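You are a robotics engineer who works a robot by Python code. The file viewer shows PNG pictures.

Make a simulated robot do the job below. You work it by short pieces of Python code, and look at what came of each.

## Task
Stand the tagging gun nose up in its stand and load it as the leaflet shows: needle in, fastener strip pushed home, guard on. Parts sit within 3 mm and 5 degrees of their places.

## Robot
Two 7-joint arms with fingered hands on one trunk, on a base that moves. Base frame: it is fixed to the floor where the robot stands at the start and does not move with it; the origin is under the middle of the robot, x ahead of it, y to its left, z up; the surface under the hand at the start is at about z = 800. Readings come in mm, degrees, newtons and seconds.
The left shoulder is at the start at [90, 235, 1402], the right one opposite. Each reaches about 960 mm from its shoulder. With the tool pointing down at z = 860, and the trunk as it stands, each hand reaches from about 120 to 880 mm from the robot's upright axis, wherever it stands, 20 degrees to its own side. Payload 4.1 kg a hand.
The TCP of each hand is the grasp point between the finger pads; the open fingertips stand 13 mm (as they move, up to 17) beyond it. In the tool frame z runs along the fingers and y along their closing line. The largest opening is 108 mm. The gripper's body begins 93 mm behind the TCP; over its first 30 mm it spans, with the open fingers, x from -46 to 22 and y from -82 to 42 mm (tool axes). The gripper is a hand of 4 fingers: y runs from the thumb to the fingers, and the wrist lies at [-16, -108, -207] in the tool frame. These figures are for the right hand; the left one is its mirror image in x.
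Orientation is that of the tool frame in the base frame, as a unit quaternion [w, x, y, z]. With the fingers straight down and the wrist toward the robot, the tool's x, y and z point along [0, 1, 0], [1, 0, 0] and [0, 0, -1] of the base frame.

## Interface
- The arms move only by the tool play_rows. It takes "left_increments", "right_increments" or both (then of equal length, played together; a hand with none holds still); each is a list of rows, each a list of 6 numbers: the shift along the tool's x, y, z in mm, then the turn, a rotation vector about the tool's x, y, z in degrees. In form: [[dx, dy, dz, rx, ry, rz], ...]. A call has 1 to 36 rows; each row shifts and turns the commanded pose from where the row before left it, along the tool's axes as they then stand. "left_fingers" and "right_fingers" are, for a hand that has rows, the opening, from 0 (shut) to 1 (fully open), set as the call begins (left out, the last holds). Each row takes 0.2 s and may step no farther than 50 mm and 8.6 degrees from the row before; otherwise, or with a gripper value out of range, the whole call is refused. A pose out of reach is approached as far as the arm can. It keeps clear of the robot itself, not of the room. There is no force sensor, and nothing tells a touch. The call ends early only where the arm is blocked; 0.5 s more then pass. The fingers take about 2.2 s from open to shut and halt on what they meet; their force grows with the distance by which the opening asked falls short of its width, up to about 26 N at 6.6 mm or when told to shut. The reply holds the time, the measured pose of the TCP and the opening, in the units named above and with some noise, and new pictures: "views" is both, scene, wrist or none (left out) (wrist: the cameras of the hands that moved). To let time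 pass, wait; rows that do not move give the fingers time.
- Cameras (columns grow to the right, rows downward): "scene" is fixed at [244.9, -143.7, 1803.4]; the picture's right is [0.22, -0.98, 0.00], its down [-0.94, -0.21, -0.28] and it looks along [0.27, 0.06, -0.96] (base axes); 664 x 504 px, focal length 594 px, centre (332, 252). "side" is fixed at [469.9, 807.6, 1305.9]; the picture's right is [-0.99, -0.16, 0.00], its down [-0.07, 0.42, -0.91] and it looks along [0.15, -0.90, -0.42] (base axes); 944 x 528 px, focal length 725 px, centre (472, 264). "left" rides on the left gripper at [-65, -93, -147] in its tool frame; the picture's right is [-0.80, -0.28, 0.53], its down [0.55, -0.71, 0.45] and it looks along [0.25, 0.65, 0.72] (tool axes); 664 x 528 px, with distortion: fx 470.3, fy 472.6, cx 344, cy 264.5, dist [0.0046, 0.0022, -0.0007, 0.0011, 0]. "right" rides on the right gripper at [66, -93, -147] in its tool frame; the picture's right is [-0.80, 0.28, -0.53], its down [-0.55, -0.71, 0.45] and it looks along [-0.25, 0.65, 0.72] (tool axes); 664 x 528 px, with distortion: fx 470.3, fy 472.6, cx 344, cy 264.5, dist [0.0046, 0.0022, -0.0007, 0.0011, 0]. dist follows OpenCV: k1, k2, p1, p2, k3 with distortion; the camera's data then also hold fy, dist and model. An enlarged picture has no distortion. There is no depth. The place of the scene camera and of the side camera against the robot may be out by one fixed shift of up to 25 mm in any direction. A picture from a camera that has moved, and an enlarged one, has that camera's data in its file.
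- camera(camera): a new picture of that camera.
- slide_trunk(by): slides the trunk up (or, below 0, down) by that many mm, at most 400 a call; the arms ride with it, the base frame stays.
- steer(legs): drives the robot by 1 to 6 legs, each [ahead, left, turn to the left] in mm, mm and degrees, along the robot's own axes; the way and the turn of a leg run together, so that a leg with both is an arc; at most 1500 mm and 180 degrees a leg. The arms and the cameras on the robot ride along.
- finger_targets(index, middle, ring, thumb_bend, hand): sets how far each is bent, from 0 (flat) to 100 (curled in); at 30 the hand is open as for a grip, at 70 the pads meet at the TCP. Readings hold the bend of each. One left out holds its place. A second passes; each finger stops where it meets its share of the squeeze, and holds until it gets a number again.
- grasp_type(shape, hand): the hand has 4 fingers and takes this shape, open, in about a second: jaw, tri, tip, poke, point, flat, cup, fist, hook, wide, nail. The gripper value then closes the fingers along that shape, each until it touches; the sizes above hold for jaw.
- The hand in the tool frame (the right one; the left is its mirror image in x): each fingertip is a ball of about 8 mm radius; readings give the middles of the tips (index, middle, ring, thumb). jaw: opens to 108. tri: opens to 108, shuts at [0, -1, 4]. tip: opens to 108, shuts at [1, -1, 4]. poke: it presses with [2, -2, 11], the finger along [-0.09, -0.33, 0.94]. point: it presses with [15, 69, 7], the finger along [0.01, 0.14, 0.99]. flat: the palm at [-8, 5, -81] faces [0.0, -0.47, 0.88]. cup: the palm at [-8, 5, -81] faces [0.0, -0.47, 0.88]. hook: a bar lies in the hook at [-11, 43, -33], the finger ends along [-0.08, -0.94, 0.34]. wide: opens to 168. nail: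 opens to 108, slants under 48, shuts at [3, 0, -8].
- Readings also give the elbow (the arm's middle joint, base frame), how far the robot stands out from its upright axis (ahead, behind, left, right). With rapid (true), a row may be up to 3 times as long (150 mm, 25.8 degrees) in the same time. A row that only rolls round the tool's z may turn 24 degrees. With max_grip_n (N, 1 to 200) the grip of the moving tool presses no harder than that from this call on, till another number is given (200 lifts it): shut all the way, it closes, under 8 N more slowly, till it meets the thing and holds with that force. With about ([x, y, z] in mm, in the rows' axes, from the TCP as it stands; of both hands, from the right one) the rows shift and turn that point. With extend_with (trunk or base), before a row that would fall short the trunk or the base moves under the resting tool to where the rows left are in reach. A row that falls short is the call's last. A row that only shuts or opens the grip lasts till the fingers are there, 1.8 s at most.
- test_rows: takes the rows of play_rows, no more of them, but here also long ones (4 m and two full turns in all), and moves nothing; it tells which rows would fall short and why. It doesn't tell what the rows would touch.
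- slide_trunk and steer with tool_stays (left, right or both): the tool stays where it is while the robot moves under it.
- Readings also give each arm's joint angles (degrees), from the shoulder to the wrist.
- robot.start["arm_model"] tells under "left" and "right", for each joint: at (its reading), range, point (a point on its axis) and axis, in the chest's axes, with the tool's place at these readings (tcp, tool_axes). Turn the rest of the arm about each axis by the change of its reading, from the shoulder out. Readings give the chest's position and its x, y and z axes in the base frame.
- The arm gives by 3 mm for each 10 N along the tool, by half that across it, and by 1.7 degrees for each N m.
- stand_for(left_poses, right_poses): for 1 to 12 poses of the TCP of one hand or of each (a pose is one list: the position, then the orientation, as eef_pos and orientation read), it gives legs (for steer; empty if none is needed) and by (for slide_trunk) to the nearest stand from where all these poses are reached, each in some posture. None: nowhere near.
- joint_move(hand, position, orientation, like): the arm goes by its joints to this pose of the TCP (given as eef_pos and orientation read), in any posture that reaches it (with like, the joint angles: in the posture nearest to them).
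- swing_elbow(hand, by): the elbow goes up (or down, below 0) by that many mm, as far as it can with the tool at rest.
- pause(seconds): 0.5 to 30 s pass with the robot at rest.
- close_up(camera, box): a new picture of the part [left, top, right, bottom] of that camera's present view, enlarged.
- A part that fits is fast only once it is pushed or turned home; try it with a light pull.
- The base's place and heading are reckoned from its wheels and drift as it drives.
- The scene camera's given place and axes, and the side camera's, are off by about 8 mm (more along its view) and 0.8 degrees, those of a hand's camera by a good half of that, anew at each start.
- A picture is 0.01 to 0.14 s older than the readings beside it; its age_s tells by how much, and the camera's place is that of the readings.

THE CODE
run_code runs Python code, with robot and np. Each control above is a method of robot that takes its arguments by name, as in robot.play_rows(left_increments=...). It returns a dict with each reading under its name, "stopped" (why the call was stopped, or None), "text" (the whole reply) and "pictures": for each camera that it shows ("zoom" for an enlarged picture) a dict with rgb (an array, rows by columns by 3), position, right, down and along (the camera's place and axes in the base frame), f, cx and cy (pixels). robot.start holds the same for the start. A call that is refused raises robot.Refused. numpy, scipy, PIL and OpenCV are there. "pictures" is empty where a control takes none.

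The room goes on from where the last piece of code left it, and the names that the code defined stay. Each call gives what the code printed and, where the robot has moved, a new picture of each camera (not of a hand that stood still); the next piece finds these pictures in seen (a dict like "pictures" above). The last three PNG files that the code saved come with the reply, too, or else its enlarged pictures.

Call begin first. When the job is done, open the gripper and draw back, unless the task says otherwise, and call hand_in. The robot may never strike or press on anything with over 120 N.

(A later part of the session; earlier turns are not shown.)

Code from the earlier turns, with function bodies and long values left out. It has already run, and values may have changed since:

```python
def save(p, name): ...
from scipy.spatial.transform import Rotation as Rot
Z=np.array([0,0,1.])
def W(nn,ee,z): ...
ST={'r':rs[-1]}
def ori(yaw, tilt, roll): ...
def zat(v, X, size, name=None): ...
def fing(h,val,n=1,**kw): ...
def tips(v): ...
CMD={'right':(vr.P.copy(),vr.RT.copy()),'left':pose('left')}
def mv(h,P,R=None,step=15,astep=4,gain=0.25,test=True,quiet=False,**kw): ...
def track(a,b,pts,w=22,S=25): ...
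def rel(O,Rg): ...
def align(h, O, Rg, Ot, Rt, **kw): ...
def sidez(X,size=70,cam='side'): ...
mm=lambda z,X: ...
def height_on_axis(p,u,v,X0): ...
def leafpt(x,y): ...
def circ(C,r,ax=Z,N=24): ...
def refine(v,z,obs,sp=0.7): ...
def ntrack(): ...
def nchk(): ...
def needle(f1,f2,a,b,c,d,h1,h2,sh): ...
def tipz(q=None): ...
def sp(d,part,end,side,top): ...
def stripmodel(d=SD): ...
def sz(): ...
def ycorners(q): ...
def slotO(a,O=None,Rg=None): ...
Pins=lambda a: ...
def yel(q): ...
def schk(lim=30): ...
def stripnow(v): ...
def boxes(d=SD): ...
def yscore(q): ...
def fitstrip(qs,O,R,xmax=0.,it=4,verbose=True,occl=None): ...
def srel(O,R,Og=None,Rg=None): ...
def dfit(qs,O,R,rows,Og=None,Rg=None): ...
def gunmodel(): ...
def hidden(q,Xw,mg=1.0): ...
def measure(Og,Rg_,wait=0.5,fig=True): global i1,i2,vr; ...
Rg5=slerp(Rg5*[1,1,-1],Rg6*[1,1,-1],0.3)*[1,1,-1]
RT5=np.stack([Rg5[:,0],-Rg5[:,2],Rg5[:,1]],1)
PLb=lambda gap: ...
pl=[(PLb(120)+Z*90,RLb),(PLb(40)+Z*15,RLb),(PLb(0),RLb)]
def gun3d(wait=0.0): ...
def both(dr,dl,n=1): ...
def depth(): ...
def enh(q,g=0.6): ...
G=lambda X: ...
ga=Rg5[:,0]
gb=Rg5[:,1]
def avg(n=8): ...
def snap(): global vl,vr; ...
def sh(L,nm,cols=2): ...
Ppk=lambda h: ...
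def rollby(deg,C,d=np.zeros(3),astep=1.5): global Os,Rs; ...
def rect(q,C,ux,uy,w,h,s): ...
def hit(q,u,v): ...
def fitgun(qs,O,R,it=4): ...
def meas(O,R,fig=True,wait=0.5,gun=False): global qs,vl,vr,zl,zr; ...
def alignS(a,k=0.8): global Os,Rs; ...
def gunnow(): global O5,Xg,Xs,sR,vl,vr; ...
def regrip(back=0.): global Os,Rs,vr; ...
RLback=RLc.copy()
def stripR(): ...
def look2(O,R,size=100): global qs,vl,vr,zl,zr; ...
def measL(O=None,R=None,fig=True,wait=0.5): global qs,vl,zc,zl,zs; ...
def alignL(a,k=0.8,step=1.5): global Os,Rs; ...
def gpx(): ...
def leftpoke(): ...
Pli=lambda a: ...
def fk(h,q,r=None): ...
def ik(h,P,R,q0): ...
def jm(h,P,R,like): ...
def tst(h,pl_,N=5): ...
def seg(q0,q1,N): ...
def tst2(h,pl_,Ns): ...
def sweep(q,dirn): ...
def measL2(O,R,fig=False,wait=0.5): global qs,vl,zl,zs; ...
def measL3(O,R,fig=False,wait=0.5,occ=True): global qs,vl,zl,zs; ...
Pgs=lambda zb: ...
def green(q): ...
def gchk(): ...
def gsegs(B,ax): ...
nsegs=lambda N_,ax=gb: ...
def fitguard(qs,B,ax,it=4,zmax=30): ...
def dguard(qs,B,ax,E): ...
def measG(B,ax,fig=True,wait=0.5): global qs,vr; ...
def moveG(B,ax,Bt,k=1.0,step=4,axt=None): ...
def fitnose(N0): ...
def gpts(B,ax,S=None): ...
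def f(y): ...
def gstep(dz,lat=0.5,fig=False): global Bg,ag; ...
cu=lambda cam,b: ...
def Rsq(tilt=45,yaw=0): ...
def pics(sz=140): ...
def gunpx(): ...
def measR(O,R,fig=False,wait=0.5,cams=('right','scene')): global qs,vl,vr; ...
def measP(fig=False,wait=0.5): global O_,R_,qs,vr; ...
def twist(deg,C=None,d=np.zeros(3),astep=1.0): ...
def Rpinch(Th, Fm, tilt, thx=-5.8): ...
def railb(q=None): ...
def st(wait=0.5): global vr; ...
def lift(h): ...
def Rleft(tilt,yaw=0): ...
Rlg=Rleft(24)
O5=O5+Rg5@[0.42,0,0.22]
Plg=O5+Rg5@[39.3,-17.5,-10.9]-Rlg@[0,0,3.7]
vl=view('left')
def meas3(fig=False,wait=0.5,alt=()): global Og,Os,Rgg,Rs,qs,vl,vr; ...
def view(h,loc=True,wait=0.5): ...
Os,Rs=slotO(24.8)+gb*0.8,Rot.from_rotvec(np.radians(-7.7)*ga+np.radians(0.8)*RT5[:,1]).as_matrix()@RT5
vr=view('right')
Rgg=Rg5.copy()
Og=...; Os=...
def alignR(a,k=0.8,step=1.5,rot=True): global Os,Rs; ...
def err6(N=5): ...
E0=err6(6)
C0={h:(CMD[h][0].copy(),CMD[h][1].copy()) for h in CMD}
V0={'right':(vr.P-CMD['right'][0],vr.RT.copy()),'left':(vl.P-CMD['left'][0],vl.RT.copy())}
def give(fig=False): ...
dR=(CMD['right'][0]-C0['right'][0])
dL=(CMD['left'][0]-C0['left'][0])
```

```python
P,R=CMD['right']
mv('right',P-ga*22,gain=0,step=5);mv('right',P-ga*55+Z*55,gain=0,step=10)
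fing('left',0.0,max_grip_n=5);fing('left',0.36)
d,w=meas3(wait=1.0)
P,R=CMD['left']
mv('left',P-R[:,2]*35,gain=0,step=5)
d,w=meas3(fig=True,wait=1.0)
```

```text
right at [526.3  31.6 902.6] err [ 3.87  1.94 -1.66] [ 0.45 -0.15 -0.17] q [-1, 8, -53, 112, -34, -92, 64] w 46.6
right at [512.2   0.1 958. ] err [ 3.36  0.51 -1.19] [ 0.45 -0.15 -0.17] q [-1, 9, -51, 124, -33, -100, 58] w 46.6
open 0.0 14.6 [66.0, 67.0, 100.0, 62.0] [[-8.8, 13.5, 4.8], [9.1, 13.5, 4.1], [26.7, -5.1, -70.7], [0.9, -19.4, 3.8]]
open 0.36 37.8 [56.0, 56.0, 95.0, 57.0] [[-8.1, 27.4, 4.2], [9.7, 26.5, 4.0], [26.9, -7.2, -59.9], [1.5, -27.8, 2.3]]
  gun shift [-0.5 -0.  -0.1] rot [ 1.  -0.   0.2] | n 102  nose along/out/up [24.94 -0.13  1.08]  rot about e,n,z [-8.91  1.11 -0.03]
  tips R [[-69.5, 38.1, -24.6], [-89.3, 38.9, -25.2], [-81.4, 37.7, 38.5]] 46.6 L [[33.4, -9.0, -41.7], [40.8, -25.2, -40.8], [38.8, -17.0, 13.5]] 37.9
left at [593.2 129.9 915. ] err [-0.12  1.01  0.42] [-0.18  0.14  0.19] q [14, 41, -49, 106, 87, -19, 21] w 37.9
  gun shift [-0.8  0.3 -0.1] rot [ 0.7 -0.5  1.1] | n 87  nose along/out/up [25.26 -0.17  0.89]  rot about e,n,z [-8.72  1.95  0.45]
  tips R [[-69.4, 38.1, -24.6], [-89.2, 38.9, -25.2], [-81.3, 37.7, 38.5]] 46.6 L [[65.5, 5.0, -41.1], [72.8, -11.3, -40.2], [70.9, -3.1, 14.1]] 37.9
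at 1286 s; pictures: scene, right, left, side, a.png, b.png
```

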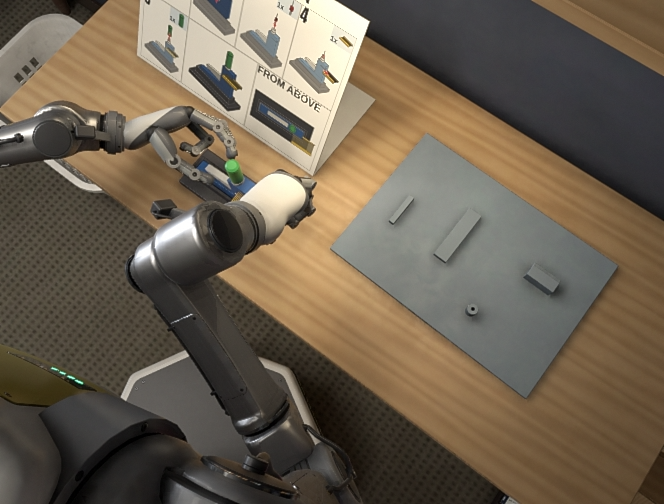

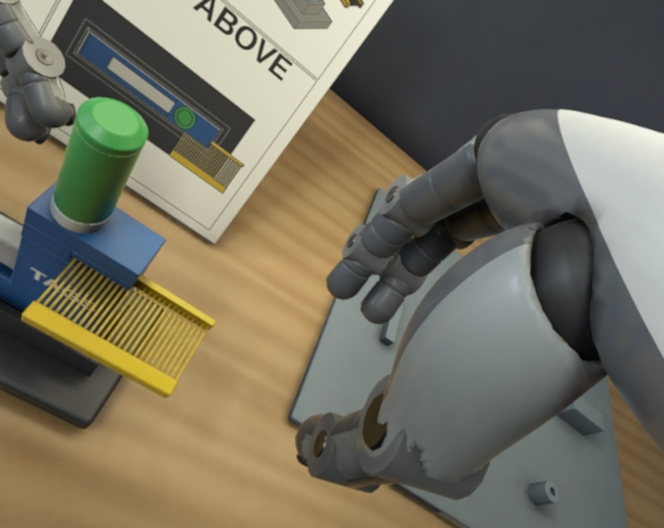

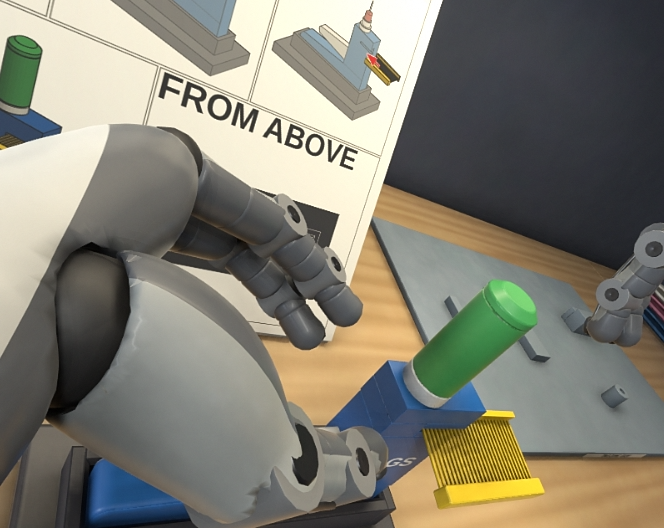

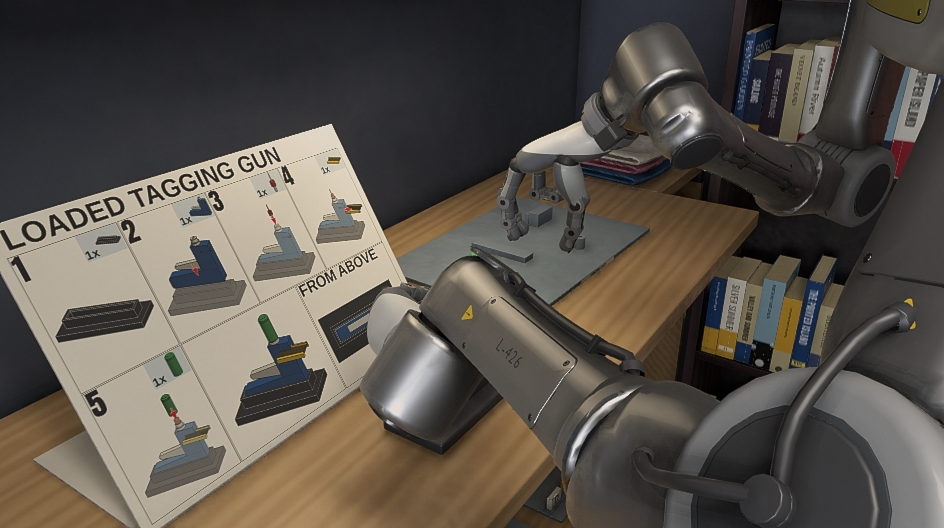

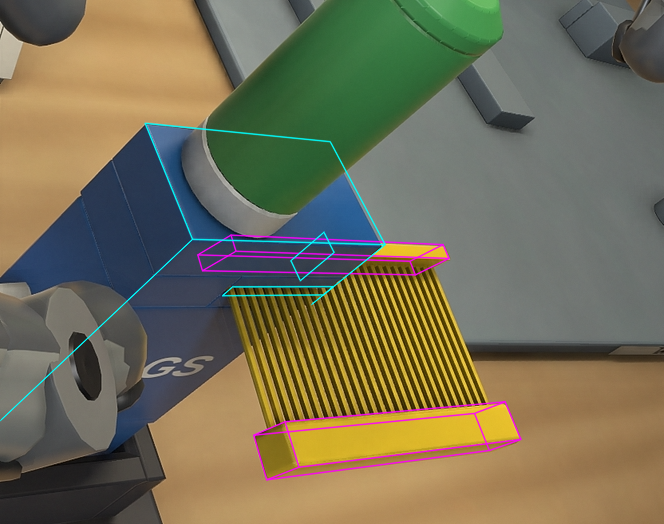

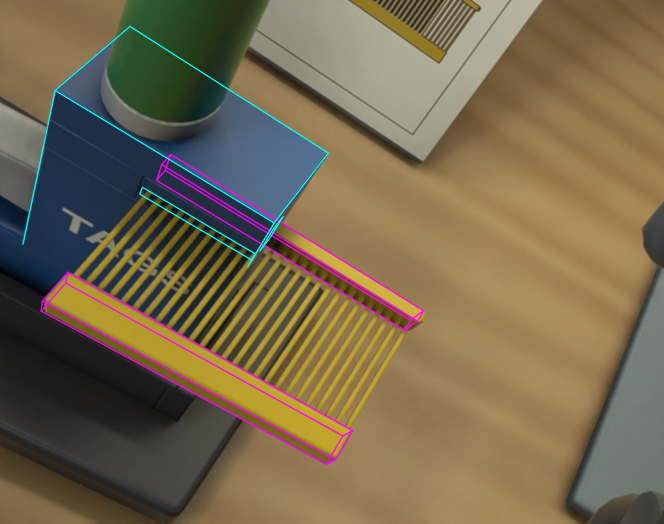

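```python
mv('left',Plg-Rlg[:,2]*110,Rlg,gain=0,step=10)
mv('left',pl[0][0]+Z*55,RLback,gain=0)
mv('left',W(520,700,1130),ori(-45,10,0),gain=0)
fing('left',0.8,max_grip_n=200)
ST['r']=robot.pause(seconds=1.0)
vr=view('right')
Xc=O5+Rg5@[2,-14,4];qs=[sidez(Xc,95),zat(vr,Xc,110)]
Og,Rgg=fitgun(qs,O5,Rg5)
Os,Rs,rows=fitstrip(qs,Os,Rs,it=6,occl=lambda qi,bi,X:hidden(qs[qi],Os+Rs@X));srel(Os,Rs,Og,Rgg)
NOSE=Og+Rgg@[32.3,16,-10.9]
Bg,ag,E=fitguard([sidez(NOSE+Z*12,90),zat(vr,NOSE+Z*12,95)],NOSE-gb*9.1,gb)
print('gun axes',np.round(Rgg,3).tolist(),'top z',Og[2])
save(sidez(O5+Rg5@[40,-25,0],230),'a.png');save(sidez(O5+Rg5@[10,0,0],90),'b.png')
```

```text
left at [619.4 193.6 945.8] err [-0.73 -0.81  0.68] [-0.18  0.14  0.19] q [13, 47, -40, 106, 102, -27, 11] w 37.8
left at [ 626.3  229.1 1047.6] err [ 0.17 -0.01  0.6 ] [-0.29  0.27  0.14] q [6, 54, -34, 126, 58, -27, 59] w 37.8
left at [ 764.7  420.7 1129. ] err [ 1.23 -0.63 -1.  ] [-0.42  0.22  0.06] q [33, 75, -30, 106, 106, -54, -36] w 37.8
open 0.8 86.9 [38.0, 38.0, 95.0, 38.0] [[-9.0, 50.8, 4.7], [10.3, 50.9, 3.6], [26.9, -7.2, -59.9], [5.9, -50.7, 3.6]]
  gun fit n 113 med 0.083 slot shift [-0.91 -0.26 -0.46] rot a,b,c [ 0.65 -0.16  0.45]
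  strip fit n [40, 67] med 0.075
  nose along/out/up [24.78 -0.17  0.92]  rot about e,n,z [-8.6   1.1  -0.03]
  guard fit n [142, 88] med 0.091 bottom rel nose [-0.23 -8.69  0.46] tilt a,c [-0.03 -0.34]
gun axes [[0.414, 0.009, -0.91], [0.91, 0.003, 0.414], [-0.006, 1.0, 0.007]] top z 915.9704362135835
at 1298 s; pictures: scene, left, side, a.png, b.png
```

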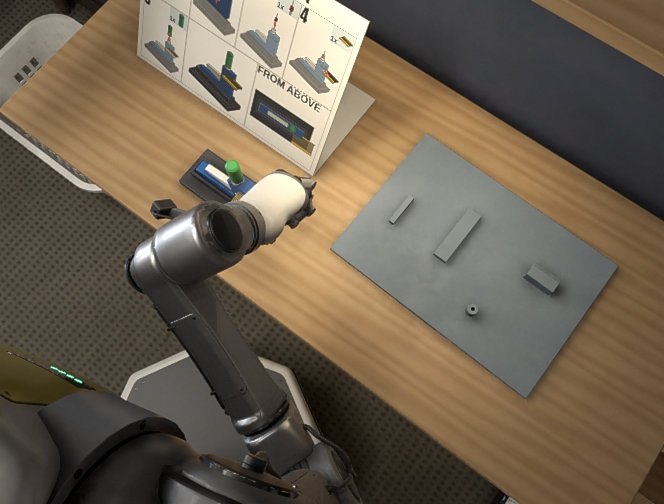

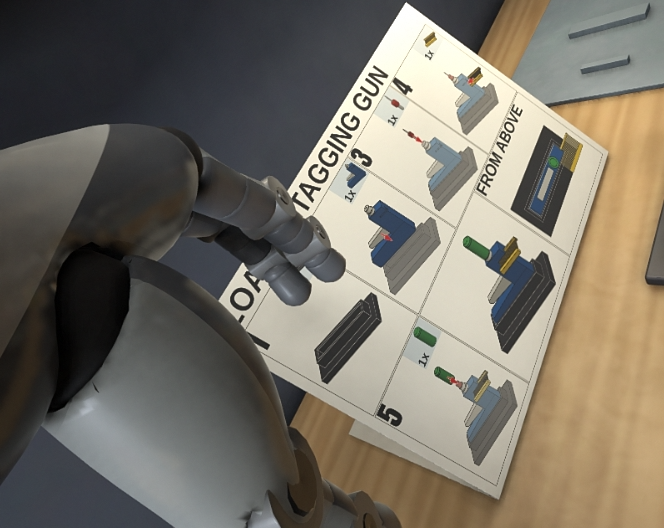

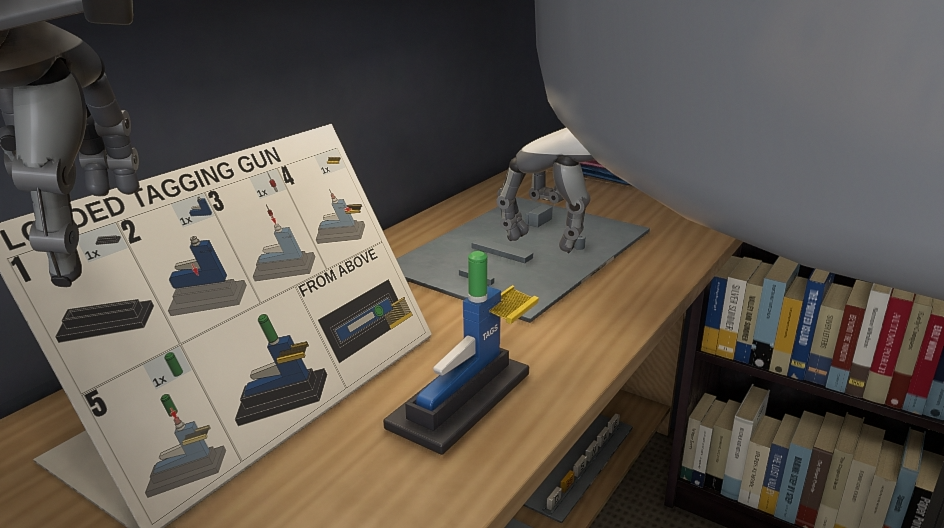

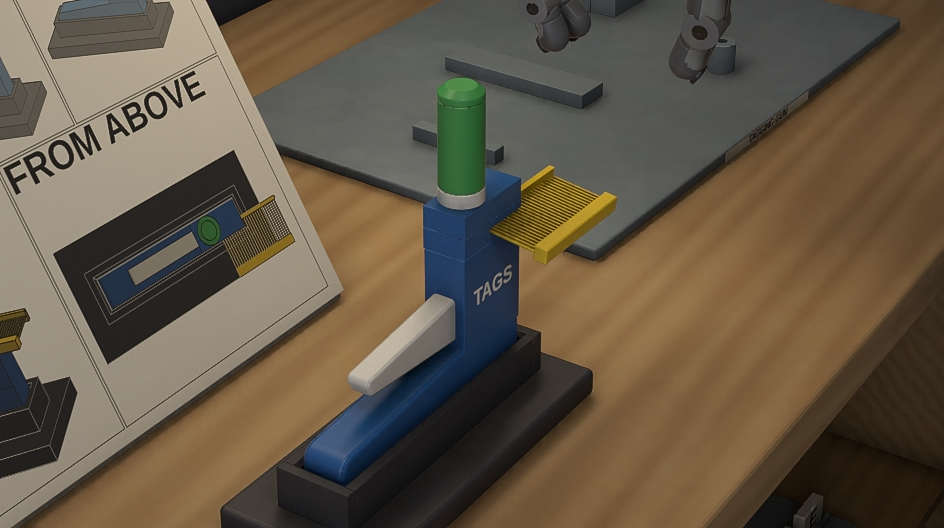

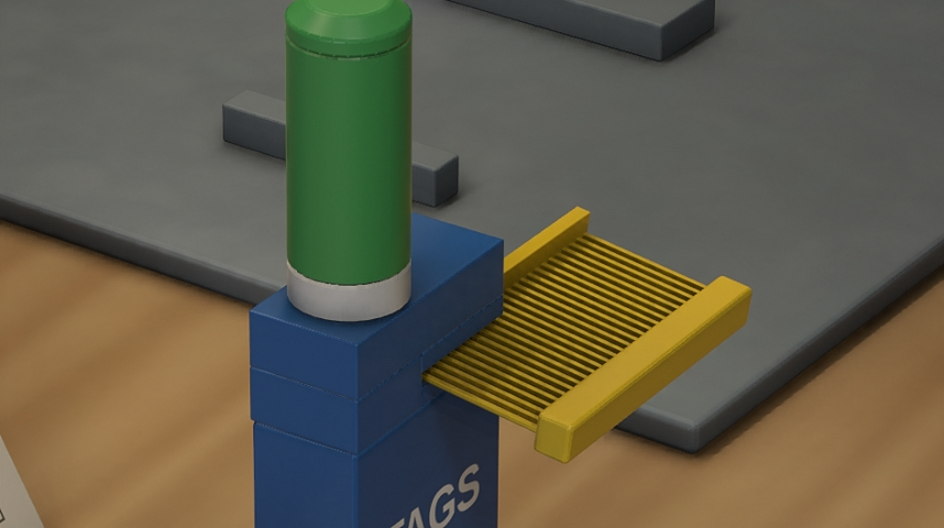

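```python
ref=sidez(O5+Rg5@[10,0,0],90)
mv('right',CMD['right'][0]-ga*60+Z*30,gain=0)
mv('right',np.array([470,-300,1030.]),ori(-8,3,0),gain=0)
fing('right',0.9,max_grip_n=200)
ST['r']=robot.pause(seconds=6)
now=sidez(O5+Rg5@[10,0,0],90)
print(track(ref,now,[(548,440),(735,290),(580,215),(350,305),(255,320)],w=18,S=15))
save(sidez(O5+Rg5@[45,-50,-5],210,'scene'),'a.png');save(sidez(O5+Rg5@[40,-40,0],230),'b.png')
```

```text
right at [488.4 -54.7 986.9] err [ 4.25  0.4  -2.18] [ 0.45 -0.15 -0.07] q [-4, 15, -47, 134, -30, -102, 53] w 46.6
right at [ 472.1 -300.2 1026.2] err [ 2.1 -0.2 -3.8] [ 0.29 -0.29 -0.26] q [-13, 35, -7, 141, 5, -90, 48] w 46.6
open 0.9 97.1 [34.0, 34.0, 95.0, 34.0] [[9.8, 55.9, 4.5], [-9.0, 56.3, 4.1], [-27.1, -8.5, -60.4], [-6.4, -56.0, 3.5]]
[(0.1, -0.2, 0.97), (-0.0, -0.1, 1.0), (-0.1, -0.1, 0.99), (-0.0, 0.0, 1.0), (-0.0, 0.0, 1.0)]
at 1311 s; pictures: scene, right, side, a.png, b.png
```

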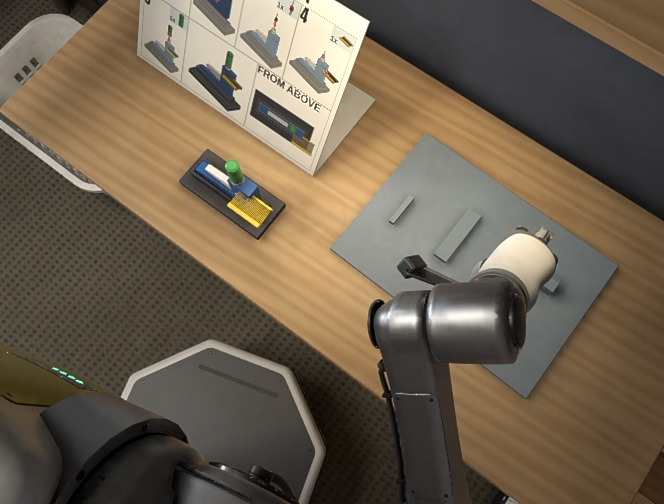

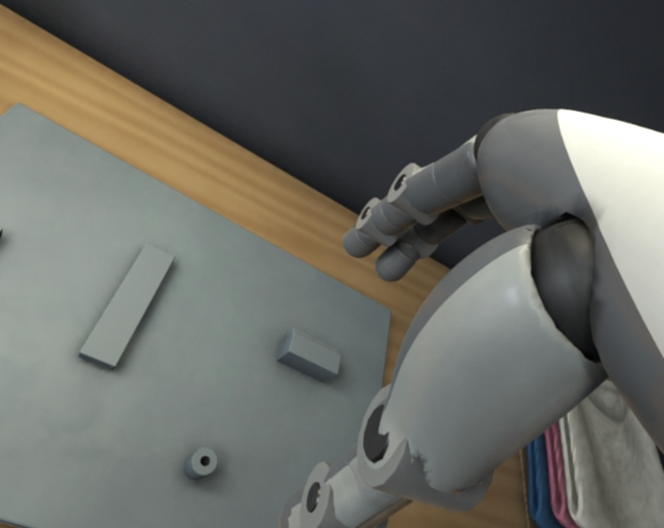

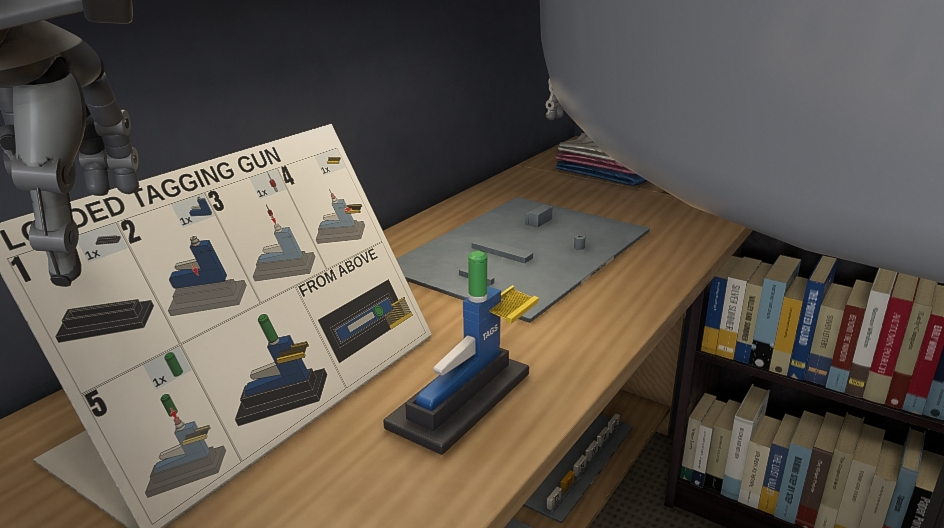

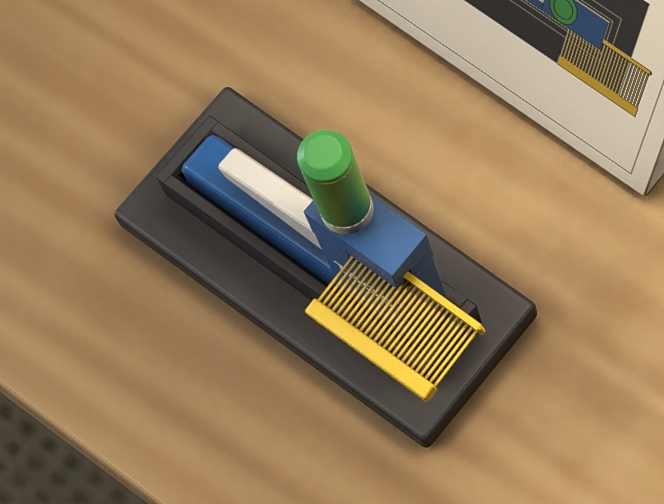

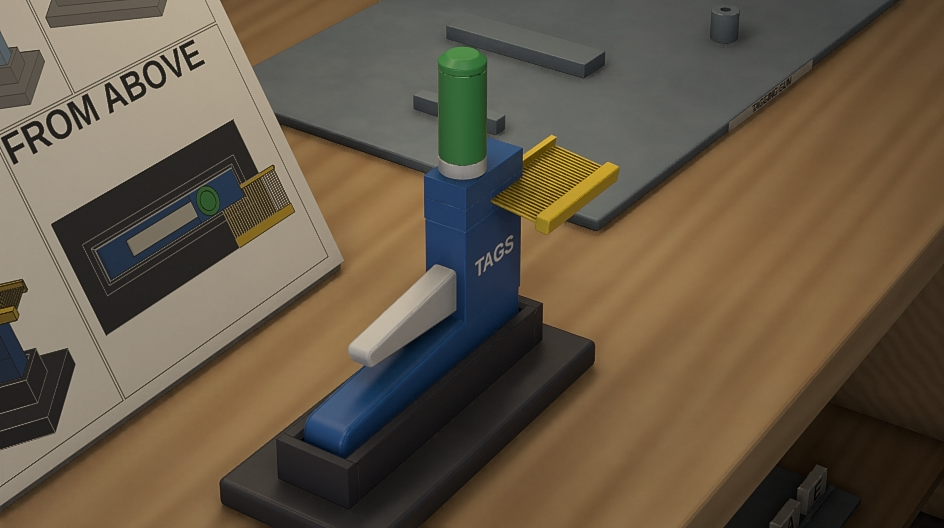

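Request:
hand_in()

```text
Handed in.
```

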